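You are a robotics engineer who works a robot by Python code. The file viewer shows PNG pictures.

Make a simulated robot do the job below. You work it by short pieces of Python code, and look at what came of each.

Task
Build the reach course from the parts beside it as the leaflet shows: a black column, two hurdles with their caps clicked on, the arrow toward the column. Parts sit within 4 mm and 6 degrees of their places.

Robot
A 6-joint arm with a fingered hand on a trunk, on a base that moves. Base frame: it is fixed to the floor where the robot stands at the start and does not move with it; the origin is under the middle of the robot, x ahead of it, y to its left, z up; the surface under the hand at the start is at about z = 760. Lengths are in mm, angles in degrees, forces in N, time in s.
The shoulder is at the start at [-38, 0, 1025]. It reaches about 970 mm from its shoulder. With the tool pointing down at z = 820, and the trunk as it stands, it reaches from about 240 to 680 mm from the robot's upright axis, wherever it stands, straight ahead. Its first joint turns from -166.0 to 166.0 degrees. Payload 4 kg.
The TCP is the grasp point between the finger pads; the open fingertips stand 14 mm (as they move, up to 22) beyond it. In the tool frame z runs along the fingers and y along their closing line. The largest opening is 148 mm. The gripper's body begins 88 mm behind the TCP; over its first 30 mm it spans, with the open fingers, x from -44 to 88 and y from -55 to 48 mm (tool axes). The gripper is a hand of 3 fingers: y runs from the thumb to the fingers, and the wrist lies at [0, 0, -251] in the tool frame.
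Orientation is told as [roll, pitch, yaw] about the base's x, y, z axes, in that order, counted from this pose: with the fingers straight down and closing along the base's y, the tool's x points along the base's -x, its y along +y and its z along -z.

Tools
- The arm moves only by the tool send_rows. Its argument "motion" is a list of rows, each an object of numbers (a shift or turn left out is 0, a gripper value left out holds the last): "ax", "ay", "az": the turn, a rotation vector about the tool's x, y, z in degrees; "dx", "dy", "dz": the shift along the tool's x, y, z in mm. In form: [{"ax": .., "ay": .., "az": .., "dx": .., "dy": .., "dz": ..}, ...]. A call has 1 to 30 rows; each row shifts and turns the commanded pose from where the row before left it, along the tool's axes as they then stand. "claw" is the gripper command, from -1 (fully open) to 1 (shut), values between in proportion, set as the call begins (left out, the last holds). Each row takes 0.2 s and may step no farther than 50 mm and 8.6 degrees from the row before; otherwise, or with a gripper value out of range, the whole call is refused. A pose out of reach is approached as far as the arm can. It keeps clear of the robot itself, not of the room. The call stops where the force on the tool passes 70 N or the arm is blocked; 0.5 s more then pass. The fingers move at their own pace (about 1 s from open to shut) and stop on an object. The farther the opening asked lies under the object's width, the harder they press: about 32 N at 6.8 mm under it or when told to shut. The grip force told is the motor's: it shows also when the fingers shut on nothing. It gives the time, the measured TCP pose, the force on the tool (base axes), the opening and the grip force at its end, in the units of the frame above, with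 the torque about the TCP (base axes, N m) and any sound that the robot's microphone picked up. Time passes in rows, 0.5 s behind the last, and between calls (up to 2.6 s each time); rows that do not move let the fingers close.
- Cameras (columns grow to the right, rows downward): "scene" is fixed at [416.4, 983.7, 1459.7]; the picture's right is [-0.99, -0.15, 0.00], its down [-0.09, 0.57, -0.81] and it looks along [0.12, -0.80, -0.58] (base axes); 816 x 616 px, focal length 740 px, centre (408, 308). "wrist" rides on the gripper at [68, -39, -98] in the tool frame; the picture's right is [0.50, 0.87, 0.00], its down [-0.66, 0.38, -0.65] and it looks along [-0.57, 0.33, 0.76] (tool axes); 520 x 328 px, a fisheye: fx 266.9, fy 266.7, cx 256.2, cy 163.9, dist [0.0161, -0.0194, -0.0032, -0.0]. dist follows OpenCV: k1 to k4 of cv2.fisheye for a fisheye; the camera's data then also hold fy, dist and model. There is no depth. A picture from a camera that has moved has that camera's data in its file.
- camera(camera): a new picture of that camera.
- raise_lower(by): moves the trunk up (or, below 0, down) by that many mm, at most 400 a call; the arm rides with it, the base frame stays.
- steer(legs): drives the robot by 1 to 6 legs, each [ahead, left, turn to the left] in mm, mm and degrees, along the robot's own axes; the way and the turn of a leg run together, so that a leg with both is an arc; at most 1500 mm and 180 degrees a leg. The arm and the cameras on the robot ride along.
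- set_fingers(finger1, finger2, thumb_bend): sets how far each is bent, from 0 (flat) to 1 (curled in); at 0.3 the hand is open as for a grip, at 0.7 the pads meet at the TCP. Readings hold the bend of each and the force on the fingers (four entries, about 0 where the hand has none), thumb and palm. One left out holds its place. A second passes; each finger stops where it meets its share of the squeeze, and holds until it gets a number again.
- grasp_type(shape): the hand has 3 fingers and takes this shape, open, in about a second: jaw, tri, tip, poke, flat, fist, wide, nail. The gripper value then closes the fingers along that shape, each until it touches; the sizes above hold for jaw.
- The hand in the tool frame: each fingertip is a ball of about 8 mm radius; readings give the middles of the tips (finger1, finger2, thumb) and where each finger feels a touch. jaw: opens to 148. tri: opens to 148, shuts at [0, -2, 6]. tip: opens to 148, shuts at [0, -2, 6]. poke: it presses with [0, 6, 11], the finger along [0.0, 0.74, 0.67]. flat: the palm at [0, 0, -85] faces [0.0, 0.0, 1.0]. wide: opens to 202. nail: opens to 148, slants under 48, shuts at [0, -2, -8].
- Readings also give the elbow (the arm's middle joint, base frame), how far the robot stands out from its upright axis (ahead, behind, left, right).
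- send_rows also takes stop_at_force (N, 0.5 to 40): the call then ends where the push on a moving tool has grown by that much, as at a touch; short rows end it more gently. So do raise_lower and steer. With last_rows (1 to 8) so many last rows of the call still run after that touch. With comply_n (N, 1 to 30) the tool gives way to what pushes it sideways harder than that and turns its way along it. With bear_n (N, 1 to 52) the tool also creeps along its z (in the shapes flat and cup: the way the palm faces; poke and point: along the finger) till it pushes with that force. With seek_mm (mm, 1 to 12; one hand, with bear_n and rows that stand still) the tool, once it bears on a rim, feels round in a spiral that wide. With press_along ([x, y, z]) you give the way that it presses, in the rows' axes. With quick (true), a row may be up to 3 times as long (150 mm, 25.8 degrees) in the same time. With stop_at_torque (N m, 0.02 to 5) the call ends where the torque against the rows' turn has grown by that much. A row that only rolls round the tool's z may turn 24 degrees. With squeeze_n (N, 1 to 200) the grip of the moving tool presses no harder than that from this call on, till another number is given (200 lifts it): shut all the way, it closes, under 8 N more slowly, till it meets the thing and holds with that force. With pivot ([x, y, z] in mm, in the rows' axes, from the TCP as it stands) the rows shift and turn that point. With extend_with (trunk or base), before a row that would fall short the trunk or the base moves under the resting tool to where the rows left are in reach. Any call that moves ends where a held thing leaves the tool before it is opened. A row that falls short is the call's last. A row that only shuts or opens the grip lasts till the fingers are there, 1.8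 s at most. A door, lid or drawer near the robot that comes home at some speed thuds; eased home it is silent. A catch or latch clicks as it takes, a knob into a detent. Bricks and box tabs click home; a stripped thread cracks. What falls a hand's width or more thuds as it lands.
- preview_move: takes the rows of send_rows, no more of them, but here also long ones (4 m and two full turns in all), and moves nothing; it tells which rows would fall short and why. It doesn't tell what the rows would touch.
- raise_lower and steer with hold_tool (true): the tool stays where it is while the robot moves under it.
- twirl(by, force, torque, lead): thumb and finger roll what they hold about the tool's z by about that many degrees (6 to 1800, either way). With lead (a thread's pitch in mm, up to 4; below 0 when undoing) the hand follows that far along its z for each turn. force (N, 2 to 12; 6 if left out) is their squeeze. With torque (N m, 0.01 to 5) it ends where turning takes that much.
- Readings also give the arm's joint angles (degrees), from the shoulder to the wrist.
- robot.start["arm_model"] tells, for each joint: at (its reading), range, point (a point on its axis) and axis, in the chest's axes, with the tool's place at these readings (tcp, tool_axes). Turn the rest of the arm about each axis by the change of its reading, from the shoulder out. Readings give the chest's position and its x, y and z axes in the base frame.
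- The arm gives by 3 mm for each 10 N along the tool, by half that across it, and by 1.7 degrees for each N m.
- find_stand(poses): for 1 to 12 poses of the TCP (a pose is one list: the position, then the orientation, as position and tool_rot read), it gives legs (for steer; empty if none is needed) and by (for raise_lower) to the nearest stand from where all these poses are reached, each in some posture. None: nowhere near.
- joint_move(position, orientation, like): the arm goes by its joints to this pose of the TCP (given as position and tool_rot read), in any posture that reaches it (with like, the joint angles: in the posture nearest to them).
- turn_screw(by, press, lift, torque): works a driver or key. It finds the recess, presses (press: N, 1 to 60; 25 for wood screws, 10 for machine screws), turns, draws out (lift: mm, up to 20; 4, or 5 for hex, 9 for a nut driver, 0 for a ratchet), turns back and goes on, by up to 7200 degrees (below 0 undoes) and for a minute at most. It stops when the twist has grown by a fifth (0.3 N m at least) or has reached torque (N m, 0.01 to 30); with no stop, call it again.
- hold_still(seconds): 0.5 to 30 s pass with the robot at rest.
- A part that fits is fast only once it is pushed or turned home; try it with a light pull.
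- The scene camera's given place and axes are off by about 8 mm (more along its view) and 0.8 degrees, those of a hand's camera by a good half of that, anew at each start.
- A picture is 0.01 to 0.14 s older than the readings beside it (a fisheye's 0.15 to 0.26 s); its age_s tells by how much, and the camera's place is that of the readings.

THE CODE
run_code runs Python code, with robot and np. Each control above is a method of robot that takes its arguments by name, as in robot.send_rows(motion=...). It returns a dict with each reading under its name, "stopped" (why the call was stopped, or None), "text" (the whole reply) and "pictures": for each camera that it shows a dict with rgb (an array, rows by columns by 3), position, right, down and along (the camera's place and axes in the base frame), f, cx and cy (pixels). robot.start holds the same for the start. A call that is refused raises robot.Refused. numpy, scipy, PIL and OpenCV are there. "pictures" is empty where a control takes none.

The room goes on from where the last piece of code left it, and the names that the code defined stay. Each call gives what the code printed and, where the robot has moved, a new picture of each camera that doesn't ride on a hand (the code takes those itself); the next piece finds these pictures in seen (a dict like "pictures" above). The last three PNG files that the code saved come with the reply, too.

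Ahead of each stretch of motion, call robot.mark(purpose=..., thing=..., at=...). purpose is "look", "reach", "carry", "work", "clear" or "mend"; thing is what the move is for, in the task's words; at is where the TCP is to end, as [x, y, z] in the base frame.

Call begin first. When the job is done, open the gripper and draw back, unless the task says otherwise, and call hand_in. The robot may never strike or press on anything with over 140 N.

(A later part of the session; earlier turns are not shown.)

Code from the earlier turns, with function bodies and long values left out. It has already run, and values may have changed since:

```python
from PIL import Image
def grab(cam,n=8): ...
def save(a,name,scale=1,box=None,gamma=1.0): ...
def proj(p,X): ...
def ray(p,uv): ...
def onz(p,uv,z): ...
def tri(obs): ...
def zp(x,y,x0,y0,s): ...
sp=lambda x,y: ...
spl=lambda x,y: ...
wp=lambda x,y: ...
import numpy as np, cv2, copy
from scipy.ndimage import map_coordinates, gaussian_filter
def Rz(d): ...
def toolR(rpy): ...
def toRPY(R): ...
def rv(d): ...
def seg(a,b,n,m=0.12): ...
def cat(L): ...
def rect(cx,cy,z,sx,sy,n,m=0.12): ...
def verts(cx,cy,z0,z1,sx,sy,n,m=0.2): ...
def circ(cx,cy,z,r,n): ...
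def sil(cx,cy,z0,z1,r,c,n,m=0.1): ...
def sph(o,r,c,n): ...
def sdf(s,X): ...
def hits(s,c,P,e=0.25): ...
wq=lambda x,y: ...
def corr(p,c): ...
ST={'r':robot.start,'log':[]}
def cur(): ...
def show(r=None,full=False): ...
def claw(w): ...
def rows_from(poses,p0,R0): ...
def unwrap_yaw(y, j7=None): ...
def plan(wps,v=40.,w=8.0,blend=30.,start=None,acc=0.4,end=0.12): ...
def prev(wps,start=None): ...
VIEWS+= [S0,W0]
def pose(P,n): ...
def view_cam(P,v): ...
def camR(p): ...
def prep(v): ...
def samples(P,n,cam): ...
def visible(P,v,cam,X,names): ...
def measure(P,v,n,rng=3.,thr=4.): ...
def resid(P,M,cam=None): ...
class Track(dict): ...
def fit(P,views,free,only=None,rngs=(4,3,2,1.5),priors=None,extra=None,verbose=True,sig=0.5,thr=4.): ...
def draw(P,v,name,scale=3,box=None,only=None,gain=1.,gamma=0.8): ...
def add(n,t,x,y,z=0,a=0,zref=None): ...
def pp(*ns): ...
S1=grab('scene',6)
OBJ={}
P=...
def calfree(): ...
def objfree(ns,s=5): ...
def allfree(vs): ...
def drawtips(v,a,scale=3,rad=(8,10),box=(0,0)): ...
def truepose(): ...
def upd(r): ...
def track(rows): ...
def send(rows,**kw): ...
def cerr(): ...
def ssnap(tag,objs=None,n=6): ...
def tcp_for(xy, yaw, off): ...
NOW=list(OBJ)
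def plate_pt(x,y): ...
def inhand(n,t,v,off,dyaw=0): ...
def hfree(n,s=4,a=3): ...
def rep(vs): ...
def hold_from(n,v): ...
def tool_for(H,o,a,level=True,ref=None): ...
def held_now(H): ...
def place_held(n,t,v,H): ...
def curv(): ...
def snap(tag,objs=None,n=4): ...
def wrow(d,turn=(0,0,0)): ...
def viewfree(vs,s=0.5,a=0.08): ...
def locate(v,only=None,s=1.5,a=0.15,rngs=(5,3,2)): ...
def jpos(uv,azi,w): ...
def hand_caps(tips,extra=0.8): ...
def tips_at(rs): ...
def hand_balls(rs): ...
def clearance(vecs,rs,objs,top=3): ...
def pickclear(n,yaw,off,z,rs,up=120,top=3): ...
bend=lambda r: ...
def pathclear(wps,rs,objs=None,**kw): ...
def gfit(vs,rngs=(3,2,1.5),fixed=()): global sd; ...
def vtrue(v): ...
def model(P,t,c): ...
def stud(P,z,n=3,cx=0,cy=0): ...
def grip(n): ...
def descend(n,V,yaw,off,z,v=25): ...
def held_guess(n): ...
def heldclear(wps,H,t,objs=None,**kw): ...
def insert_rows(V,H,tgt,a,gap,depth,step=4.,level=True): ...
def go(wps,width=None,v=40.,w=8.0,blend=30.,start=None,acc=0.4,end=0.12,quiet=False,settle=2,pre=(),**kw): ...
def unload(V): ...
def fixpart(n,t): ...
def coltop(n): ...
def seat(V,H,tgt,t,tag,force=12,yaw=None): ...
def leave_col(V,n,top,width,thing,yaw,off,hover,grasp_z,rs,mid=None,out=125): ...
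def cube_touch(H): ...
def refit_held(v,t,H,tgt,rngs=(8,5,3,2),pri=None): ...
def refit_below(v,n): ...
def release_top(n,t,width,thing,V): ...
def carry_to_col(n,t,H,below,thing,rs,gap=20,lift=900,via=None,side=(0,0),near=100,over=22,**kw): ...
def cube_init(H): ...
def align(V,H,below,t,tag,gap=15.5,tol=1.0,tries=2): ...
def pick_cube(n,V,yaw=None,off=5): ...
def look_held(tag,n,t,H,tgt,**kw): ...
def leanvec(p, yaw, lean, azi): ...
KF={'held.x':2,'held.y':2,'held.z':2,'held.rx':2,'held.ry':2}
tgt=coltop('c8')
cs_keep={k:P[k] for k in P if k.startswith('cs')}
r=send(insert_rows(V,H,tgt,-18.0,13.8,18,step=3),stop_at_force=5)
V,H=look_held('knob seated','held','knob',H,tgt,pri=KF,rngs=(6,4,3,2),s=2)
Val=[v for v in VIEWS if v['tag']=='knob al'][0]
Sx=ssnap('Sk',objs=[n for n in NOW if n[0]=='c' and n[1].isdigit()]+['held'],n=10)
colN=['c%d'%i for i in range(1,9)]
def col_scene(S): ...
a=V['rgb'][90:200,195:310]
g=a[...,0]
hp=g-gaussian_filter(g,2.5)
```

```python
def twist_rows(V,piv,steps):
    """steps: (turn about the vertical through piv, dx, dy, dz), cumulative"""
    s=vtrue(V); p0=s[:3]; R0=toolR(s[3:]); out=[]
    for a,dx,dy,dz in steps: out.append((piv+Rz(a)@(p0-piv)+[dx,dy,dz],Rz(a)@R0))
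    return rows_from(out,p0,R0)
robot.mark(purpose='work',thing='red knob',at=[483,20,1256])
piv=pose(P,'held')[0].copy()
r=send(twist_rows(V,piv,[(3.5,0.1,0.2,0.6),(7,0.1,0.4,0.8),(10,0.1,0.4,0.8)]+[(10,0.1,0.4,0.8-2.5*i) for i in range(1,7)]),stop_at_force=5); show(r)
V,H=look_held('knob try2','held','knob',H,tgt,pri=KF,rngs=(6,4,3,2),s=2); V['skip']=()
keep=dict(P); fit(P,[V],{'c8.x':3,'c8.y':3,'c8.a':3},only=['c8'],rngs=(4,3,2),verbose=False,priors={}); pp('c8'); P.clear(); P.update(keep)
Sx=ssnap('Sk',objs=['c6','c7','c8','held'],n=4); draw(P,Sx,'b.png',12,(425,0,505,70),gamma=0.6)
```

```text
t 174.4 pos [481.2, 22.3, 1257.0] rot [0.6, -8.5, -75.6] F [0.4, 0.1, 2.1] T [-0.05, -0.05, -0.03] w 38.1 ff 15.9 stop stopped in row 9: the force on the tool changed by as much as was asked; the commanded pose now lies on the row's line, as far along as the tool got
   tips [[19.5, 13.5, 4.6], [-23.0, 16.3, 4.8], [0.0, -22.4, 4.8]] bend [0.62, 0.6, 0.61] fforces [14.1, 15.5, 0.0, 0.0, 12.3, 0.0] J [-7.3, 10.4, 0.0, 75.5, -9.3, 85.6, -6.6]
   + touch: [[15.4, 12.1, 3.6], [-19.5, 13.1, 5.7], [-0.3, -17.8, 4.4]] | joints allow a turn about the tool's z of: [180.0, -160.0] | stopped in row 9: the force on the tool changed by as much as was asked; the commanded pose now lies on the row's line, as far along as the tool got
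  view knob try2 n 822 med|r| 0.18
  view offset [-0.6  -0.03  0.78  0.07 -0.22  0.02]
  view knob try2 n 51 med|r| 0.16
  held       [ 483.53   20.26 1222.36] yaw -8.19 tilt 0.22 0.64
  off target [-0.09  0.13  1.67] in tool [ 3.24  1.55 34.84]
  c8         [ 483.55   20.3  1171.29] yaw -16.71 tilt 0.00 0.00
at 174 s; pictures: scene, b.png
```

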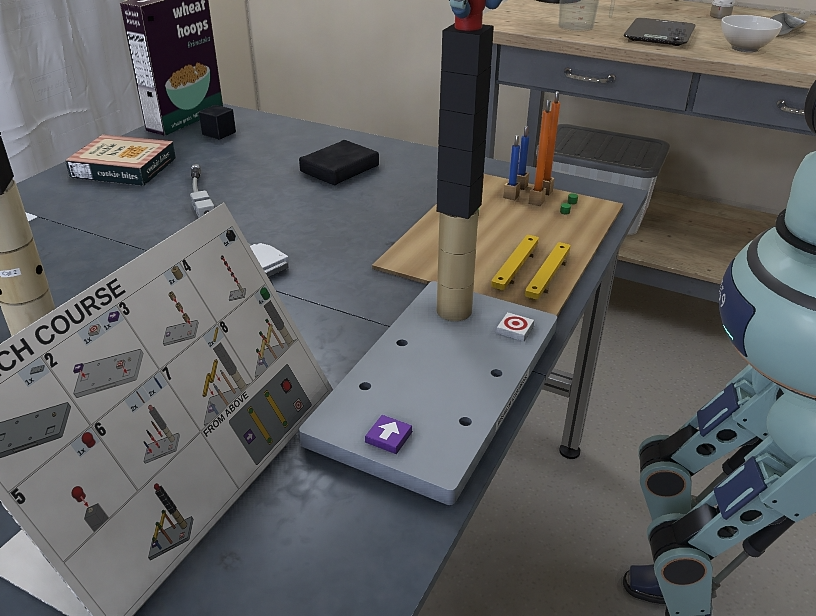

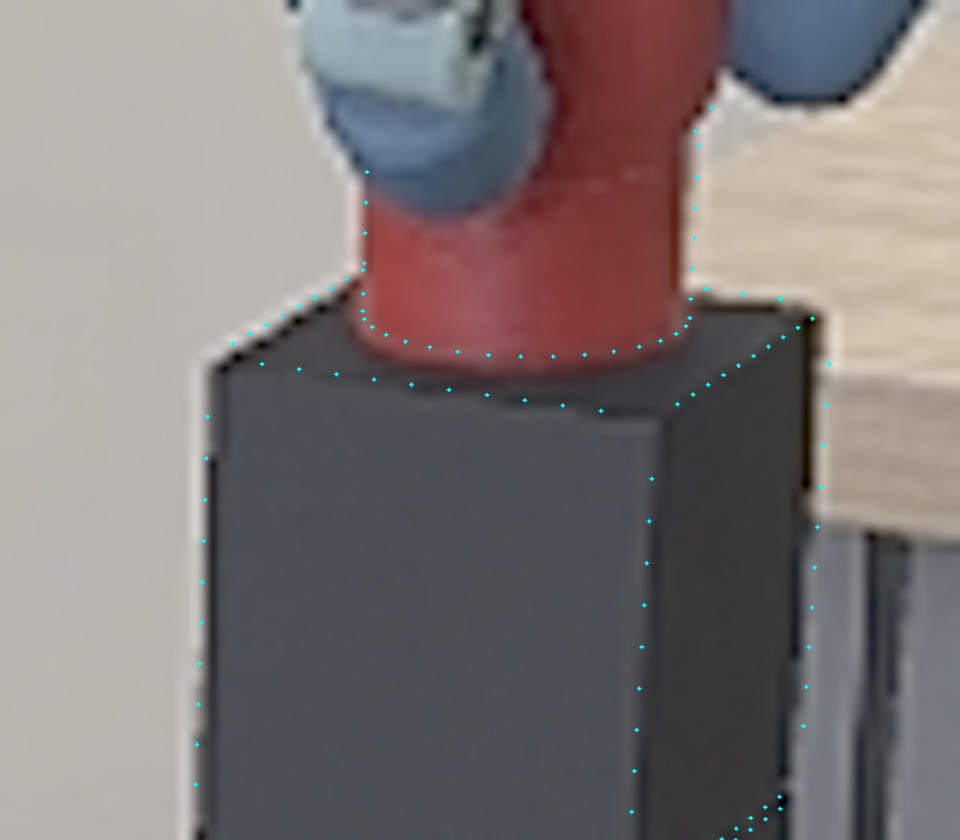

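```python
robot.mark(purpose='clear',thing='red knob',at=[481,22,1305])
r=send([{}],claw=claw(60)); show(r)
fixpart('knobT','knob'); V=snap('knob released'); locate(V)
fit(P,[V],{'knobT.x':1,'knobT.y':1,'knobT.z':2,'c8.a':3,'c7.a':3,'c6.a':3},only=['knobT','c8','c7','c6'],rngs=(4,3,2)); pp('knobT','c8','c7','c6'); draw(P,V,'a.png',3,gamma=0.6)
def arm_pts(vec):
    r=ST['r']; C=np.array(r['chest position']); A=np.array(r['chest axes']); S=C+30*A[0]; up=A[2]
    W=np.array(vec[:3])-251*toolR(vec[3:])[:,2]; d=W-S; L=np.linalg.norm(d); u=d/L; n=up-u*(up@u); n/=np.linalg.norm(n)
    a=np.arccos(np.clip((376.3**2+L*L-347.7**2)/(2*376.3*L),-1,1)); E=S+376.3*(u*np.cos(a)+n*np.sin(a))
    f=(E-W)/np.linalg.norm(E-W); m=n-f*(n@f); m/=np.linalg.norm(m); F=W+345*(f*np.cos(0.11)+m*np.sin(0.11))
    return S,E,F,W
def armclear(vecs,objs=None,top=2):
    B=[]
    for v in vecs:
        v=np.array(v,float) if len(v)==6 else np.array([*v[:3],0,0,v[3]],float); S,E,F,W=arm_pts(v)
        B+=[np.r_[W,46]]+[np.r_[W+(F-W)*t,40] for t in np.linspace(0.1,0.9,17)]+[np.r_[E,60]]
    B=np.array(B); out=[]
    for n in objs or NOW:
        if OBJ[n]=='plate': continue
        o,R=pose(P,n); so=model(P,OBJ[n],np.array([500.,0,500]))[1]; out.append((round(float((np.min([sdf(s,(B[:,:3]-o)@R) for s in so],0)-B[:,3]).min()),1),n))
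    return sorted(out)[:top]
print(arm_pts(curv())[1],ST['r']['elbow'])
HOLE={'Of':plate_pt(75,-25),'On':plate_pt(-75,-25),'Bf':plate_pt(75,85),'Bn':plate_pt(-75,85)}; print(HOLE)
for lean in(0,3,6): print(lean,[armclear([leanvec([*HOLE['Of'][:2],z],-25,lean,95)],top=1) for z in(980,945,920,895)])
for yaw in(-90,-80,-70): print(yaw,pickclear('or1',yaw,(0,0),953,25))
# forearm overlay in the early scene picture
a=draw(P,S1,None,6,(520,0,700,130),only=['plate']); cam=view_cam(P,S1); keep=ST['r']; ST['r']=S1['rd']; S_,E_,F_,W_=arm_pts(np.r_[S1['tcp'],toRPY(S1['Rt'])]); ST['r']=keep
for X,rr in[(W_,46)]+[(W_+(F_-W_)*t,40) for t in(0.25,0.45)]:
    for q in (proj(cam,sph(X,rr,cam['position'],60)[0])-[520,0]+0.5)*6: cv2.circle(a,(int(q[0]),int(q[1])),2,(255,0,0),-1)
Image.fromarray(a).save('b.png')
```

```text
t 175.5 pos [482.7, 21.6, 1255.0] rot [0.4, -8.5, -75.5] F [0.1, 0.3, -0.1] T [-0.03, -0.04, -0.02] w 59.0 ff 0.0 stop None
   tips [[32.1, 18.6, 6.0], [-33.0, 19.6, 6.0], [0.6, -37.9, 6.4]] bend [0.54, 0.53, 0.54] fforces [0.1, 0.1, 0.0, 0.0, 0.0, 0.1] J [-7.3, 10.5, 0.0, 75.5, -9.2, 85.6, -6.6]
   + mean force: [0.02, -0.11, 0.87] | joints allow a turn about the tool's z of: [180.0, -160.0]
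  view knob released n 685 med|r| 0.21
  view offset [-1.45 -0.53  1.65  0.12 -0.15 -0.02]
  view knob released n 184 med|r| 0.20
  knobT      [ 483.52   20.15 1222.23] yaw -8.19 tilt 0.00 0.00
  c8         [ 483.62   20.13 1171.29] yaw -16.95 tilt 0.00 0.00
  c7         [ 483.55   20.54 1120.87] yaw -18.07 tilt 0.00 0.00
  c6         [ 483.85   20.79 1070.85] yaw -18.03 tilt 0.00 0.00
[ 127.14   14.02 1481.68] [128.5, 12.5, 1482.0]
{'Of': array([551.55, 114.53, 790.18]), 'On': array([409.2 , 161.84, 790.18]), 'Bf': array([586.24, 218.92, 790.18]), 'Bn': array([443.89, 266.22, 790.18])}
0 [[(23.8, 'knobT')], [(17.6, 'knobT')], [(12.1, 'c8')], [(6.2, 'c8')]]
3 [[(34.5, 'knobT')], [(28.8, 'knobT')], [(22.2, 'c8')], [(16.9, 'c8')]]
6 [[(45.3, 'knobT')], [(39.9, 'knobT')], [(32.5, 'c8')], [(27.7, 'c8')]]
-90 [(22.9, 'f2', 'or2'), (46.4, 'f2', 'bl1'), (53.8, 'f2', 'bl2')]
-80 [(28.5, 'f2', 'or2'), (44.1, 'f2', 'bl1'), (54.7, 'f2', 'bl2')]
-70 [(24.1, 'th', 'or2'), (42.3, 'f2', 'bl1'), (56.6, 'f2', 'bl2')]
at 176 s; pictures: scene, a.png, b.png
```

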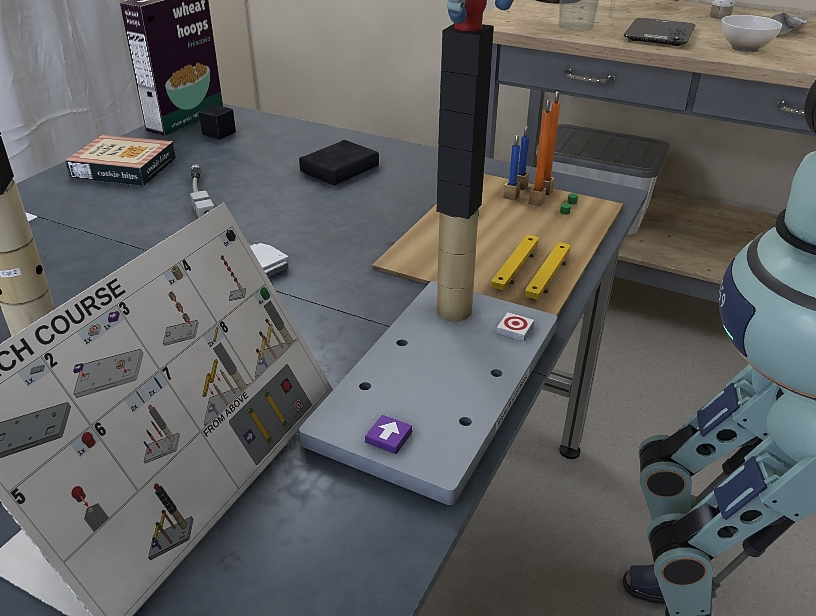

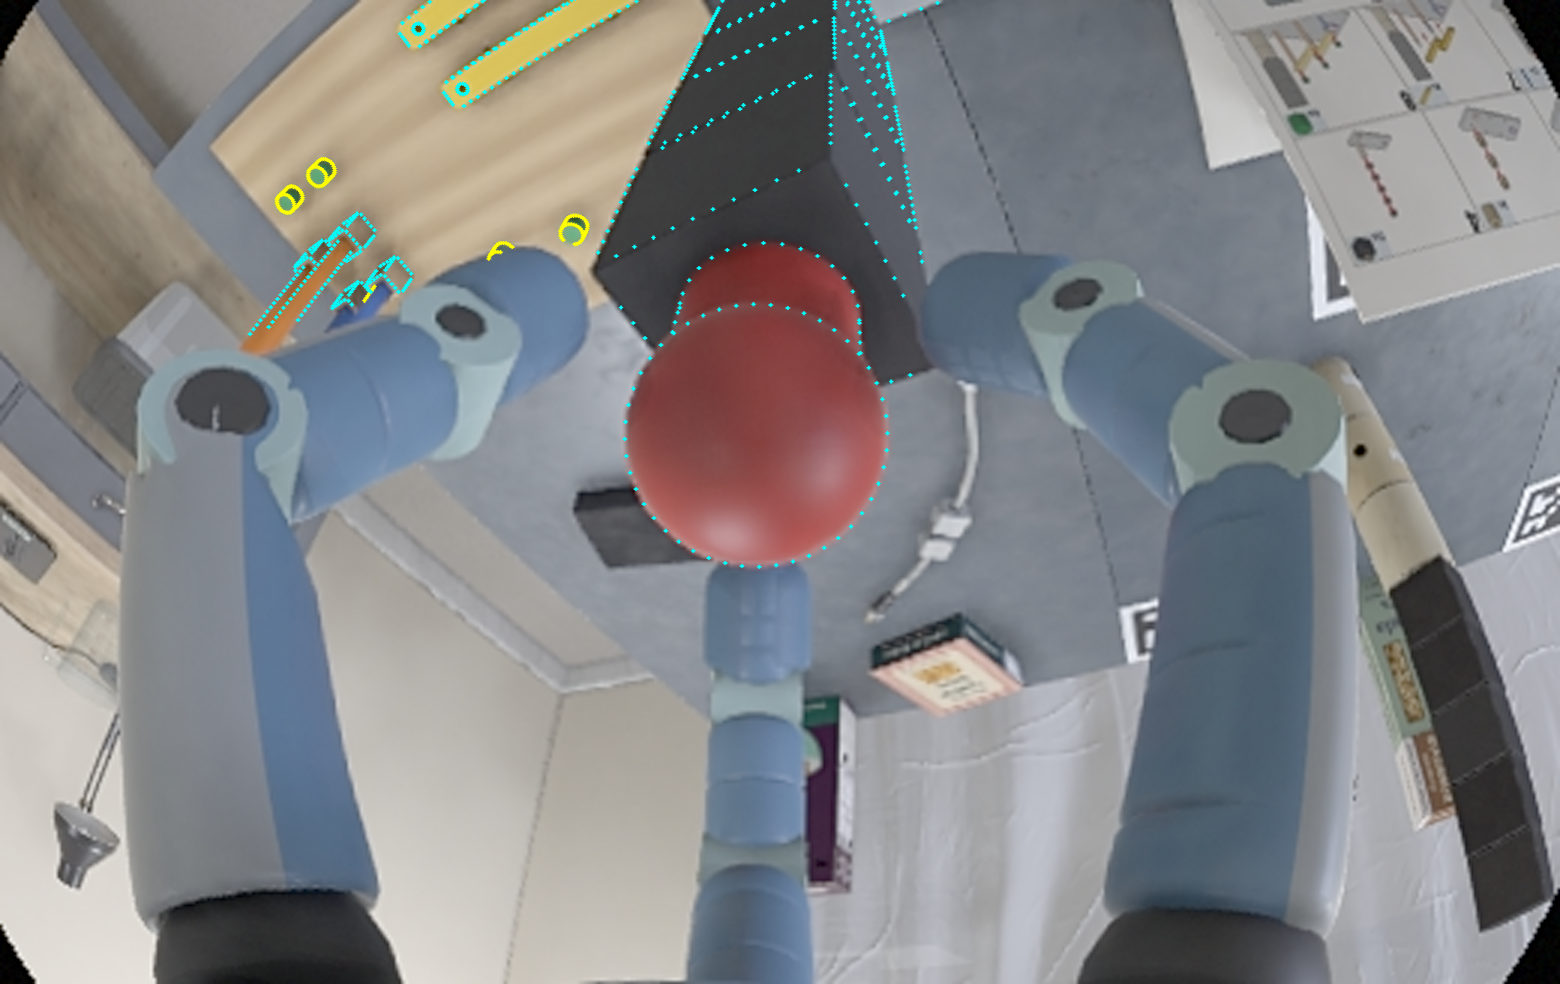

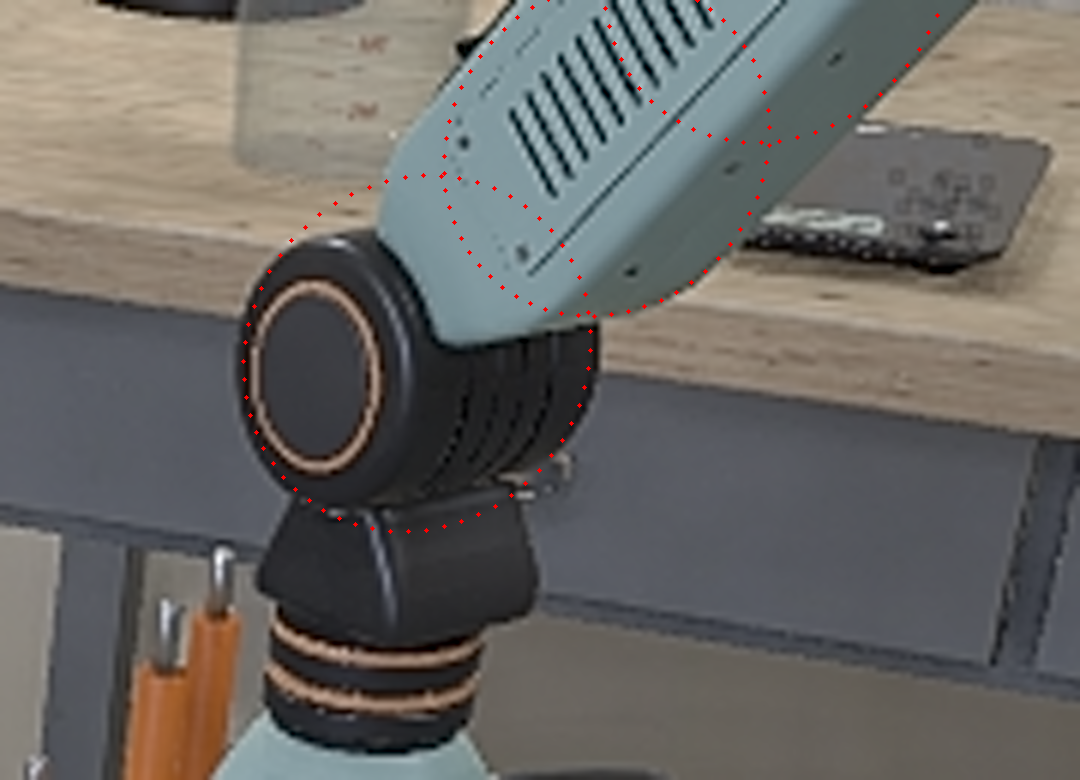

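```python
def post_pt(n,below):
    o,R=pose(P,n); return o+R@np.array([0,0,P[OBJ[n]+'.h']-below])
def check(wps,rs,bl,start=None,H=None,t=None,objs=None):
    _,Q=plan(wps,v=10,w=3,acc=1,end=1,blend=bl,start=start); objs=objs or NOW
    a=clearance(Q,rs,objs); b=armclear(Q,objs); c=heldclear(wps,H,t,objs,blend=bl,start=start) if H else None
    rows,_=plan(wps,blend=bl,start=start)
    if len(rows)>30: rows,_=plan(wps,v=70,w=16,blend=bl,start=start,acc=1,end=1)
    pv=robot.preview_move(motion=rows)['text'].split('\n')[0]; print('hand',a,'| arm',b,'| held',c,'|',pv); return a,b,c,pv.startswith('every')
TP=leanvec(post_pt('or1',14),-80,5,40); hov=TP+[0,0,55,0,0,0]; s=unload(V)
wps=[s+[0,0,54,0,0,0],np.r_[455,-130,s[2]+54,0,-4,-78],hov+[10,40,110,0,0,0],hov]; bl=[16,60,50]
a,b,c,ok=check(wps,37.5,bl,s); assert ok and a[0][0]>3
robot.mark(purpose='reach',thing='first orange post',at=list(map(float,TP[:3])))
r=go(wps,blend=bl,start=s)
V=snap('above or1'); locate(V,s=2); PF=lambda n:{n+'.x':1,n+'.y':1,n+'.rx':1,n+'.ry':1}
fit(P,[V],dict(PF('or1'),**PF('or2')),only=['or1','or2'],rngs=(4,3,2)); pp('or1','or2'); draw(P,V,'a.png',3)
Sx=ssnap('Sk',objs=['c6','c7','c8','knobT'],n=4); draw(P,Sx,'b.png',12,(425,0,505,70),gamma=0.6)
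```

```text
hand [(6.4, 'f2', 'knobT'), (26.6, 'f1', 'c8'), (26.8, 'f1', 'or1')] | arm [(196.5, 'knobT'), (229.1, 'or1')] | held None | every row is in reach
t 179.8 pos [362.4, -422.4, 1007.6] rot [-4.2, -2.6, -79.5] F [0.6, -0.5, 0.3] T [0.0, 0.01, -0.01] w 59.3 ff 0.1 stop None
   tips [[32.7, 18.6, 5.5], [-33.0, 19.6, 6.0], [0.6, -37.9, 6.4]] bend [0.54, 0.54, 0.54] fforces [0.0, 0.0, 0.0, 0.0, 0.0, 0.0] J [46.9, 32.8, 0.0, 85.0, 0.2, 57.7, -57.1]
   + mean force: [0.12, 0.33, -0.13] | joints allow a turn about the tool's z of: [230.0, -110.0]
   est [ 362.66 -422.46 1007.29   -4.19   -2.56  -79.56] err [ 4.38 -1.16 -0.22  0.14 -0.07  0.35] rows 19
  view above or1 n 499 med|r| 0.17
  view offset [-0.8   1.07 -0.35  0.   -0.05 -0.1 ]
  view above or1 n 132 med|r| 0.16
  or1        [ 357.94 -421.82  769.63] yaw 0.00 tilt -0.15 -0.06
  or2        [ 340.5  -473.97  769.63] yaw 0.00 tilt -0.11 -0.02
at 180 s; pictures: scene, a.png, b.png
```

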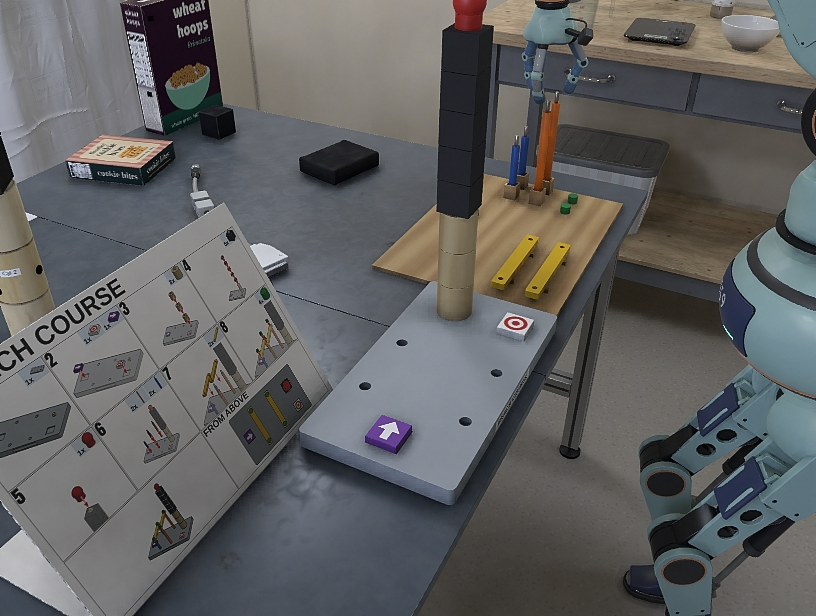

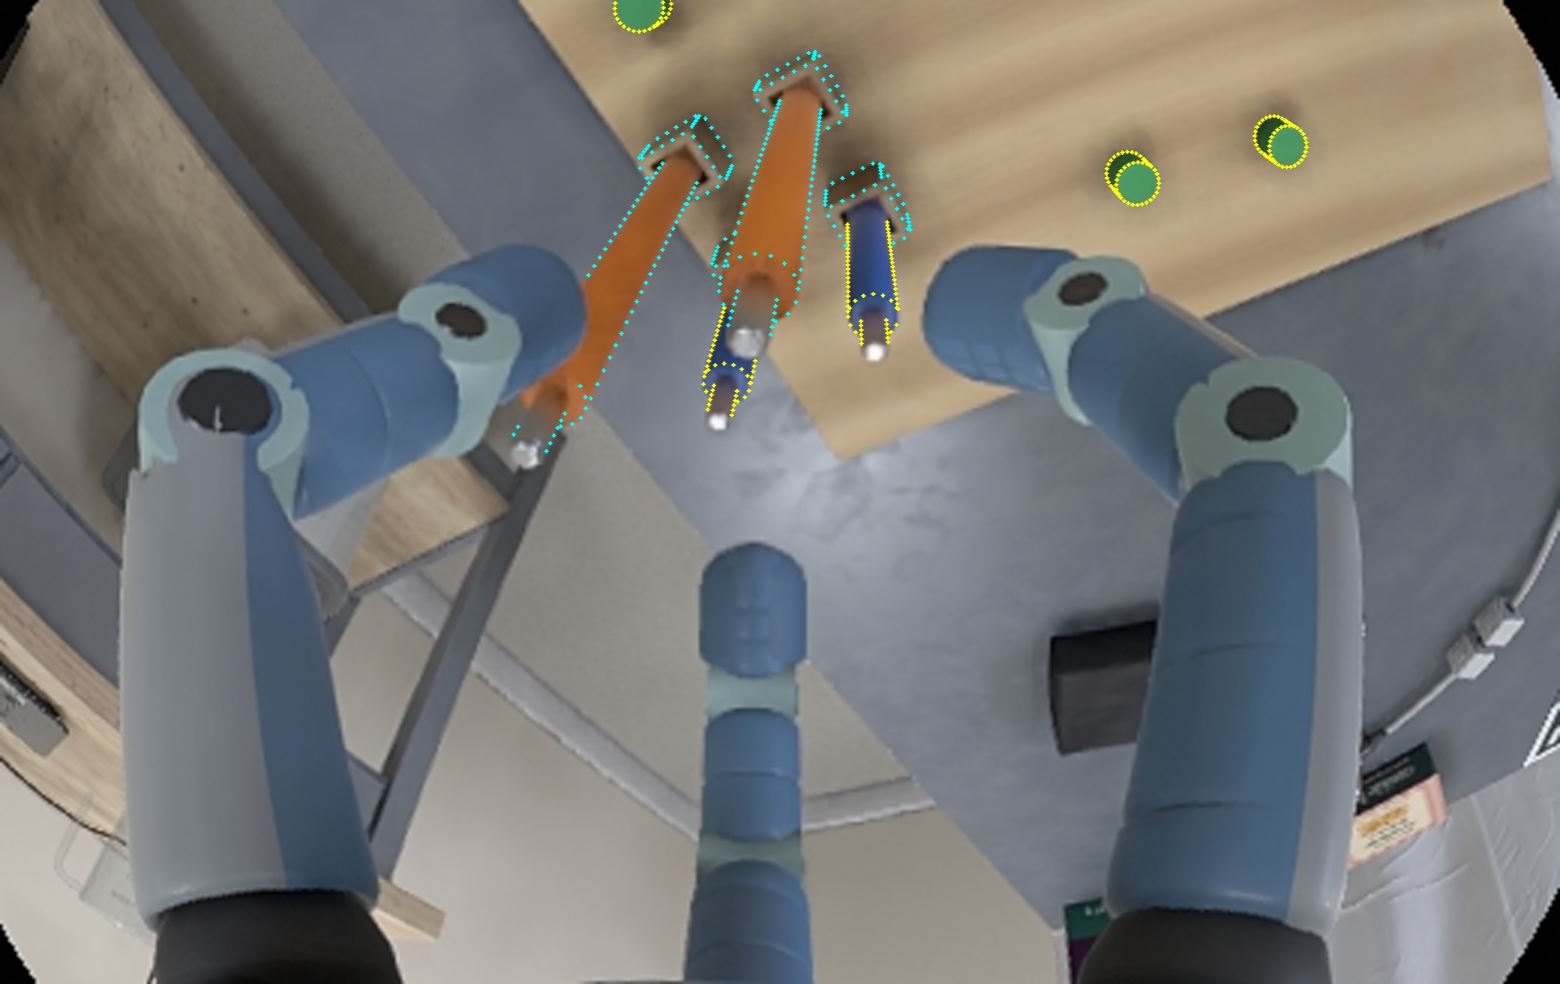

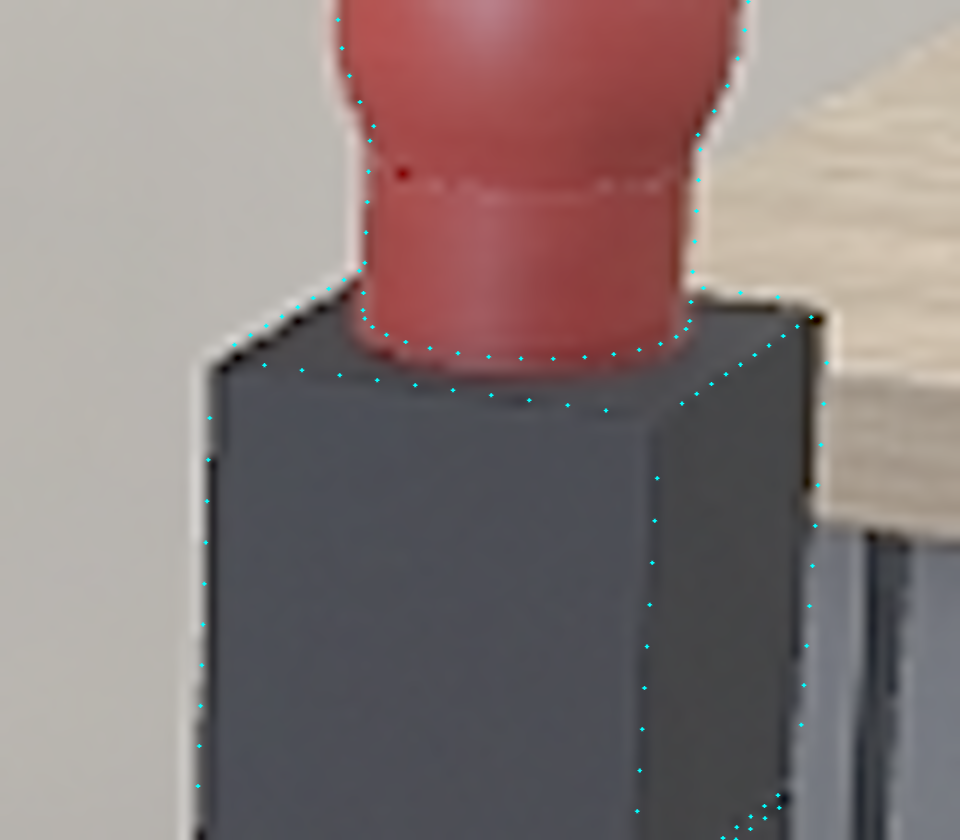

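```python
import inspect
import types
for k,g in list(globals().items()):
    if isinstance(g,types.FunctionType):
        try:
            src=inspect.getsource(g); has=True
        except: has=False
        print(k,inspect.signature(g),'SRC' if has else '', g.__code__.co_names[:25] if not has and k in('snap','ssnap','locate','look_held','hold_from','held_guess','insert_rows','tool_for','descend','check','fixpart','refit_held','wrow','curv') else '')
print({k:round(v,2) for k,v in P.items() if ':' not in k and not re.match(r'c\d',k)} if 're' in globals() else '')
print(NOW); print(OBJ)
show(full=True)
```

```text
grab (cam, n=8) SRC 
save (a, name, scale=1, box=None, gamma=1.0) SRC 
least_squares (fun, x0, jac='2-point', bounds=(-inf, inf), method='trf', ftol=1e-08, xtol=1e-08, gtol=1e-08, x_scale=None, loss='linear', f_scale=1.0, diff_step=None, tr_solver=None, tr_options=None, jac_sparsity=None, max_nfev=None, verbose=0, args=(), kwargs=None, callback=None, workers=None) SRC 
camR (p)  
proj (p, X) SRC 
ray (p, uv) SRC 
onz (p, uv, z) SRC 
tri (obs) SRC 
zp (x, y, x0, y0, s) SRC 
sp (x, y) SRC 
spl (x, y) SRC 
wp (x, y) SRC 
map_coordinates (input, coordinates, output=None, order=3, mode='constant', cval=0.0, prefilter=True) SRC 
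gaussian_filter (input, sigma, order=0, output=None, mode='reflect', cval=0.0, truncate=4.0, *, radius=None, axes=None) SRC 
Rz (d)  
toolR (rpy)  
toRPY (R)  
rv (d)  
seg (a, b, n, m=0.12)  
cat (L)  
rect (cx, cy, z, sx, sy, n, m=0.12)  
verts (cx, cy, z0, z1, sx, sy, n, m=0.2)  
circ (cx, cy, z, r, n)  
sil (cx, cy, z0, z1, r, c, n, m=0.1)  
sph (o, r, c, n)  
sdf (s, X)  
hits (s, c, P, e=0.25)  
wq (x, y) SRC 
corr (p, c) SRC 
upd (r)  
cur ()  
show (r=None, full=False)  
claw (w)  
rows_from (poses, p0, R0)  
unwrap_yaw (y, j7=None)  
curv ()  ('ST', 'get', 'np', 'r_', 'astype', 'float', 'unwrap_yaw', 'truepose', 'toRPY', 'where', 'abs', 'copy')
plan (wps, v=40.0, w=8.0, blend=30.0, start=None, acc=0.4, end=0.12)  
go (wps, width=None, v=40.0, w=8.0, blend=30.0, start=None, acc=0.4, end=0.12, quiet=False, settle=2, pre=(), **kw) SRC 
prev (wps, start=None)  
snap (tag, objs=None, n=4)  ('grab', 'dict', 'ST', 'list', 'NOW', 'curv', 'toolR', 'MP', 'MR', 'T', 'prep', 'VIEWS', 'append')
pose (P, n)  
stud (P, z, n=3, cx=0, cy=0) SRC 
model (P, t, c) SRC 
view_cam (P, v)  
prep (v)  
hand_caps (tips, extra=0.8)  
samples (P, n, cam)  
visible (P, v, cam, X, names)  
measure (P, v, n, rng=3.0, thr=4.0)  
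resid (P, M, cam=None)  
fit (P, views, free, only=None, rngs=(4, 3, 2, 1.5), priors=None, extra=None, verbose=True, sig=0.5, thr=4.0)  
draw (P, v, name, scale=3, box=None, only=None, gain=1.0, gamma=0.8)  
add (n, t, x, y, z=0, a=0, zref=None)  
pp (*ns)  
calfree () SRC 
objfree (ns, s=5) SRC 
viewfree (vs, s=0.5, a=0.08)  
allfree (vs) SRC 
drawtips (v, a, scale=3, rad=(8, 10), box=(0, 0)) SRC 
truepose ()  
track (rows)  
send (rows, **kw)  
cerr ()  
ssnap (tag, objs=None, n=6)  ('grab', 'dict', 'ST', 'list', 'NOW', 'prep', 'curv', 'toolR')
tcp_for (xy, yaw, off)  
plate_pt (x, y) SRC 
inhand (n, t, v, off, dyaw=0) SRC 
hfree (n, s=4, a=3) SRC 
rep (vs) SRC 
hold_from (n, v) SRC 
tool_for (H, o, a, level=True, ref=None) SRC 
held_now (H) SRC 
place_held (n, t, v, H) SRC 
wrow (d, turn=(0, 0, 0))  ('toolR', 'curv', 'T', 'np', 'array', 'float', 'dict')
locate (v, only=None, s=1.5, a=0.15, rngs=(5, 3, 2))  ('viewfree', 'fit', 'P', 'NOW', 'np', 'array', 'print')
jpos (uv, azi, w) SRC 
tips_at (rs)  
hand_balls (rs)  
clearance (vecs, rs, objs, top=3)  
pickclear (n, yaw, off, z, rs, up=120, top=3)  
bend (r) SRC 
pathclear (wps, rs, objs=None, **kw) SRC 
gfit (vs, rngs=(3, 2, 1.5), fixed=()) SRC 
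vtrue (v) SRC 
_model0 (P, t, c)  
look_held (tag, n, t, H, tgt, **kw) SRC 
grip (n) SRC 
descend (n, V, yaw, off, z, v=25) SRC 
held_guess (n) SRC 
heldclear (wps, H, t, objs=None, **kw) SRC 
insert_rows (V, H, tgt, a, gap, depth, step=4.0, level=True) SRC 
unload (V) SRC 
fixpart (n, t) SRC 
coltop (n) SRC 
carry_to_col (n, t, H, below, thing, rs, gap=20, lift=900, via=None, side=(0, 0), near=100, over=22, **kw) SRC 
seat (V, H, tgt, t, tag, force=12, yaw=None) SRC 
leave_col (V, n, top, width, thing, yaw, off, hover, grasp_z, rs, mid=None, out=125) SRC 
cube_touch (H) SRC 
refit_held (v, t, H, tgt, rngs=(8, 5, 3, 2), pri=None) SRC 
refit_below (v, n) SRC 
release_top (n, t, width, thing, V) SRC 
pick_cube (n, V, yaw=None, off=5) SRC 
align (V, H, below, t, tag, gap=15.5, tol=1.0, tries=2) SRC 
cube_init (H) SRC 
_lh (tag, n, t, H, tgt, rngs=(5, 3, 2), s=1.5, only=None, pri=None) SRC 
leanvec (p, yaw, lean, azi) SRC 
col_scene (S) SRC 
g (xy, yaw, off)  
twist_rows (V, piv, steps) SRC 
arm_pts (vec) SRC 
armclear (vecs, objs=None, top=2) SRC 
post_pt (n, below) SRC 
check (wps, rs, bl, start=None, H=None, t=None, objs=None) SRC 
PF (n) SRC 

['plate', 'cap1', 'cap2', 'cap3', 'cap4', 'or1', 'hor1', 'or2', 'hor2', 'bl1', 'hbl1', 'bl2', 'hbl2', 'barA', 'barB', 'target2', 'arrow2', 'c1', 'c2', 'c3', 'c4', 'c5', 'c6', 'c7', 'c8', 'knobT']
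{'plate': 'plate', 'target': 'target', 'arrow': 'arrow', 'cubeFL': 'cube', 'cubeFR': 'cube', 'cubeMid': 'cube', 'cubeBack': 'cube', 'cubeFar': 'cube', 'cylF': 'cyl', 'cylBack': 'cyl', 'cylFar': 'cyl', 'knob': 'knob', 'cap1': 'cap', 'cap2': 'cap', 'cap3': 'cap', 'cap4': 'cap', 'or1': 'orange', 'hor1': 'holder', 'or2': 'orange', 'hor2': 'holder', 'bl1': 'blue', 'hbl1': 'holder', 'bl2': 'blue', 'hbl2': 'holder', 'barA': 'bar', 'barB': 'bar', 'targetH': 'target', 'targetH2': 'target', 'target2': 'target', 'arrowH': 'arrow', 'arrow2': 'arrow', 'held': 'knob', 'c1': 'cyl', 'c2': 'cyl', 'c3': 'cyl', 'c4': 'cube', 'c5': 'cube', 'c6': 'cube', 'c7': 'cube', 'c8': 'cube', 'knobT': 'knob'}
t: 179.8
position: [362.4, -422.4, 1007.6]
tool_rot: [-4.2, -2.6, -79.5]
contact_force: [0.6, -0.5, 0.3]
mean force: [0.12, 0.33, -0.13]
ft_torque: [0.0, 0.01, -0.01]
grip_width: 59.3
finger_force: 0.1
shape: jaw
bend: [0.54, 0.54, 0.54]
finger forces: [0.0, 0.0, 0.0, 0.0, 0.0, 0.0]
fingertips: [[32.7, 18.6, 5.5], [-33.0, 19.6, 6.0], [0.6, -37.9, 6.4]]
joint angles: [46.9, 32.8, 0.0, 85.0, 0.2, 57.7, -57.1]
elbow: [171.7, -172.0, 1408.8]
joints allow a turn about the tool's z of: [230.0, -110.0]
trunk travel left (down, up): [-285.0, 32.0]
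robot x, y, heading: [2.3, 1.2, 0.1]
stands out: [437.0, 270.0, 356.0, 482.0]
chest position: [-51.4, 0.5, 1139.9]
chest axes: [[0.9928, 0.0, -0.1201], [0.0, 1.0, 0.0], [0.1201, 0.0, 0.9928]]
at 180 s; pictures: none, as the robot has not moved
```

```python
print({k:round(v,2) for k,v in P.items() if k.split('.')[0] in('orange','blue','bar','cap','holder','or1','hor1','plate')})
draw(P,V,'a.png',scale=3)
```

```text
{'cap.r': np.float64(9.73), 'cap.h': np.float64(15.07), 'orange.h': np.float64(191.41), 'blue.h': np.float64(111.56), 'bar.l': np.float64(179.87), 'bar.w': np.float64(23.79), 'bar.h': np.float64(11.51), 'bar.d': np.float64(150.02), 'bar.r': np.float64(4.41), 'plate.x': np.float64(488.26), 'plate.y': np.float64(161.91), 'plate.z': np.float64(790.18), 'plate.a': np.float64(-18.38), 'or1.x': np.float64(357.94), 'or1.y': np.float64(-421.82), 'or1.z': 0.0, 'or1.a': 0.0, 'hor1.x': np.float64(357.66), 'hor1.y': np.float64(-421.42), 'hor1.z': 0.0, 'hor1.a': np.float64(-18.58), 'or1.rx': np.float64(-0.15), 'or1.ry': np.float64(-0.06)}
at 180 s; pictures: a.png
```

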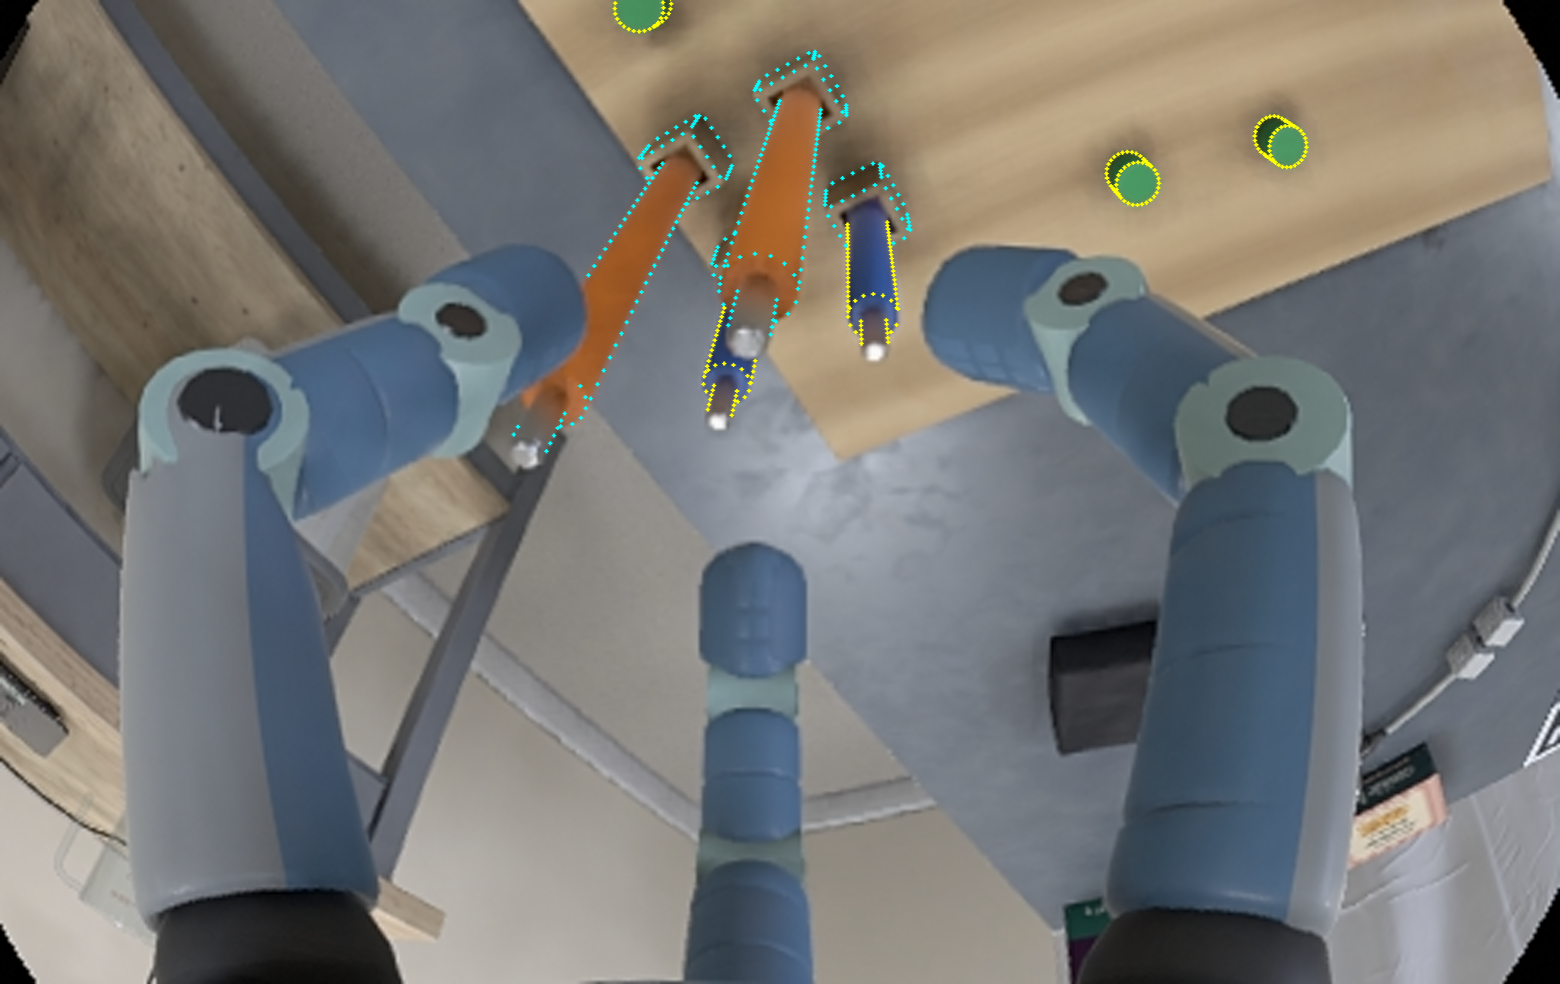

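```python
print(vtrue(V), pose(P,'or1')[0])
TP=leanvec(post_pt('or1',14),-80,5,40); print(TP)
s=vtrue(V); mid=TP.copy(); mid[2]=s[2]-16
for w in (60,46,34):
    print(w,end=' '); check([mid,TP],w/2+8,6,start=s)
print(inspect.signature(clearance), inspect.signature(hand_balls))
```

```text
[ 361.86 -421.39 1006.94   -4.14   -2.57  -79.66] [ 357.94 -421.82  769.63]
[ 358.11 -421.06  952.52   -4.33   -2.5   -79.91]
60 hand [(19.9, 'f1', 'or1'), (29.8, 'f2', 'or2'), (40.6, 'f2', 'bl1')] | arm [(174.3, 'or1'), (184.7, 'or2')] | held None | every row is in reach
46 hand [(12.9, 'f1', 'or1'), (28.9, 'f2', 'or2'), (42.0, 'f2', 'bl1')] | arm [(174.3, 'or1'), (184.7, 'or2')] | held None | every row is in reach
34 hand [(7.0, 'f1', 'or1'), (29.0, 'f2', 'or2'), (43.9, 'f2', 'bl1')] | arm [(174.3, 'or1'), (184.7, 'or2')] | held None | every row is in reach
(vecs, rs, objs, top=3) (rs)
at 180 s; pictures: scene
```

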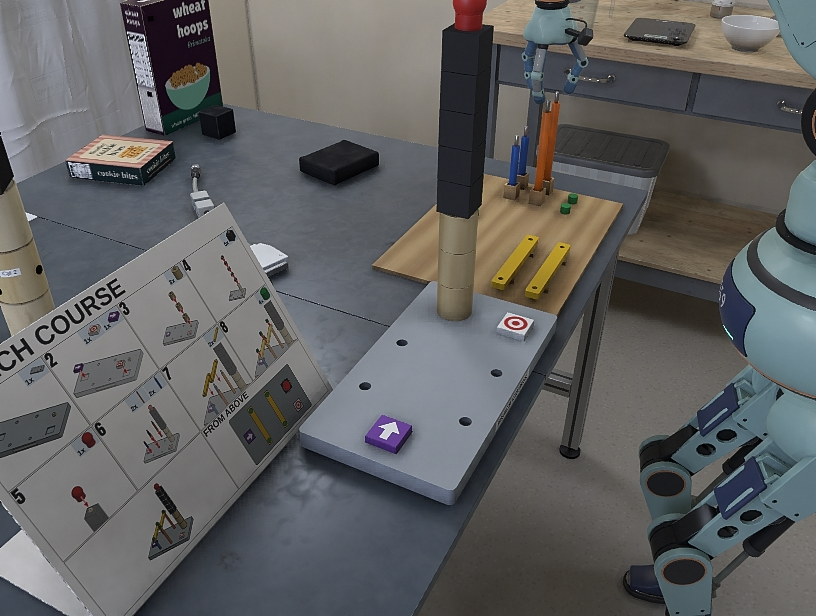

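```python
robot.mark(purpose='reach',thing='first orange post',at=[float(x) for x in TP[:3].round()])
r=go([mid,TP],width=32,v=25,blend=6,start=s,settle=0)
assert not r['stopped'] and np.linalg.norm(r['contact_force'])<3
r=grip(25); print(r.get('touch'),r['fingertips'])
V=snap('or1 gripped'); locate(V,only=[n for n in NOW if n!='or1']); print(vtrue(V))
keep={k:P[k] for k in ('or1.x','or1.y','or1.rx','or1.ry')}
fit(P,[V],PF('or1'),only=['or1']); pp('or1'); H=hold_from('or1',V); print(H[0])
draw(P,V,'a.png',scale=3)
```

```text
t 181.1 pos [358.1, -422.7, 952.5] rot [-4.7, -2.6, -80.1] F [-1.0, 0.4, -0.1] T [-0.02, 0.01, -0.02] w 30.8 ff 0.0 stop None
   tips [[19.5, 11.5, 5.8], [-19.7, 12.0, 4.2], [0.2, -23.3, 5.6]] bend [0.62, 0.62, 0.62] fforces [0.0, 0.0, 0.0, 0.1, 0.0, 0.1] J [46.5, 36.9, 0.0, 87.5, -0.4, 51.3, -55.9]
   + joints allow a turn about the tool's z of: [220.0, -110.0]
   est [ 357.85 -422.11  952.07   -4.69   -2.53  -80.09] err [-0.26 -1.05 -0.45 -0.36 -0.03 -0.19] rows 5
t 182.7 pos [358.1, -422.8, 952.6] rot [-4.6, -2.5, -80.1] F [0.3, 0.0, 0.6] T [0.05, -0.03, 0.01] w 12.3 ff 24.6 stop None
   tips [[9.2, 5.4, 4.6], [-13.8, 7.0, 5.2], [0.3, -11.8, 4.5]] bend [0.69, 0.67, 0.67] fforces [21.5, 22.7, 0.1, 0.0, 22.2, 0.0] J [46.6, 36.9, 0.0, 87.5, -0.3, 51.3, -56.0]
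   + mean force: [0.11, 0.21, 0.09] | touch: [[4.5, 4.2, 5.8], [-8.8, 5.2, 5.1], [-1.0, -7.4, 3.5]] | joints allow a turn about the tool's z of: [220.0, -110.0]
[[4.5, 4.2, 5.8], [-8.8, 5.2, 5.1], [-1.0, -7.4, 3.5]] [[9.2, 5.4, 4.6], [-13.8, 7.0, 5.2], [0.3, -11.8, 4.5]]
  view or1 gripped n 316 med|r| 0.16
  view offset [-0.   -0.47 -0.16 -0.12 -0.04 -0.01]
[ 357.86 -422.67  951.98   -4.59   -2.61  -80.1 ]
  view or1 gripped n 57 med|r| 0.28
  or1        [ 357.23 -422.34  769.63] yaw 0.00 tilt -0.27 -0.04
[  8.74  14.01 181.6 ]
at 183 s; pictures: scene, a.png
```

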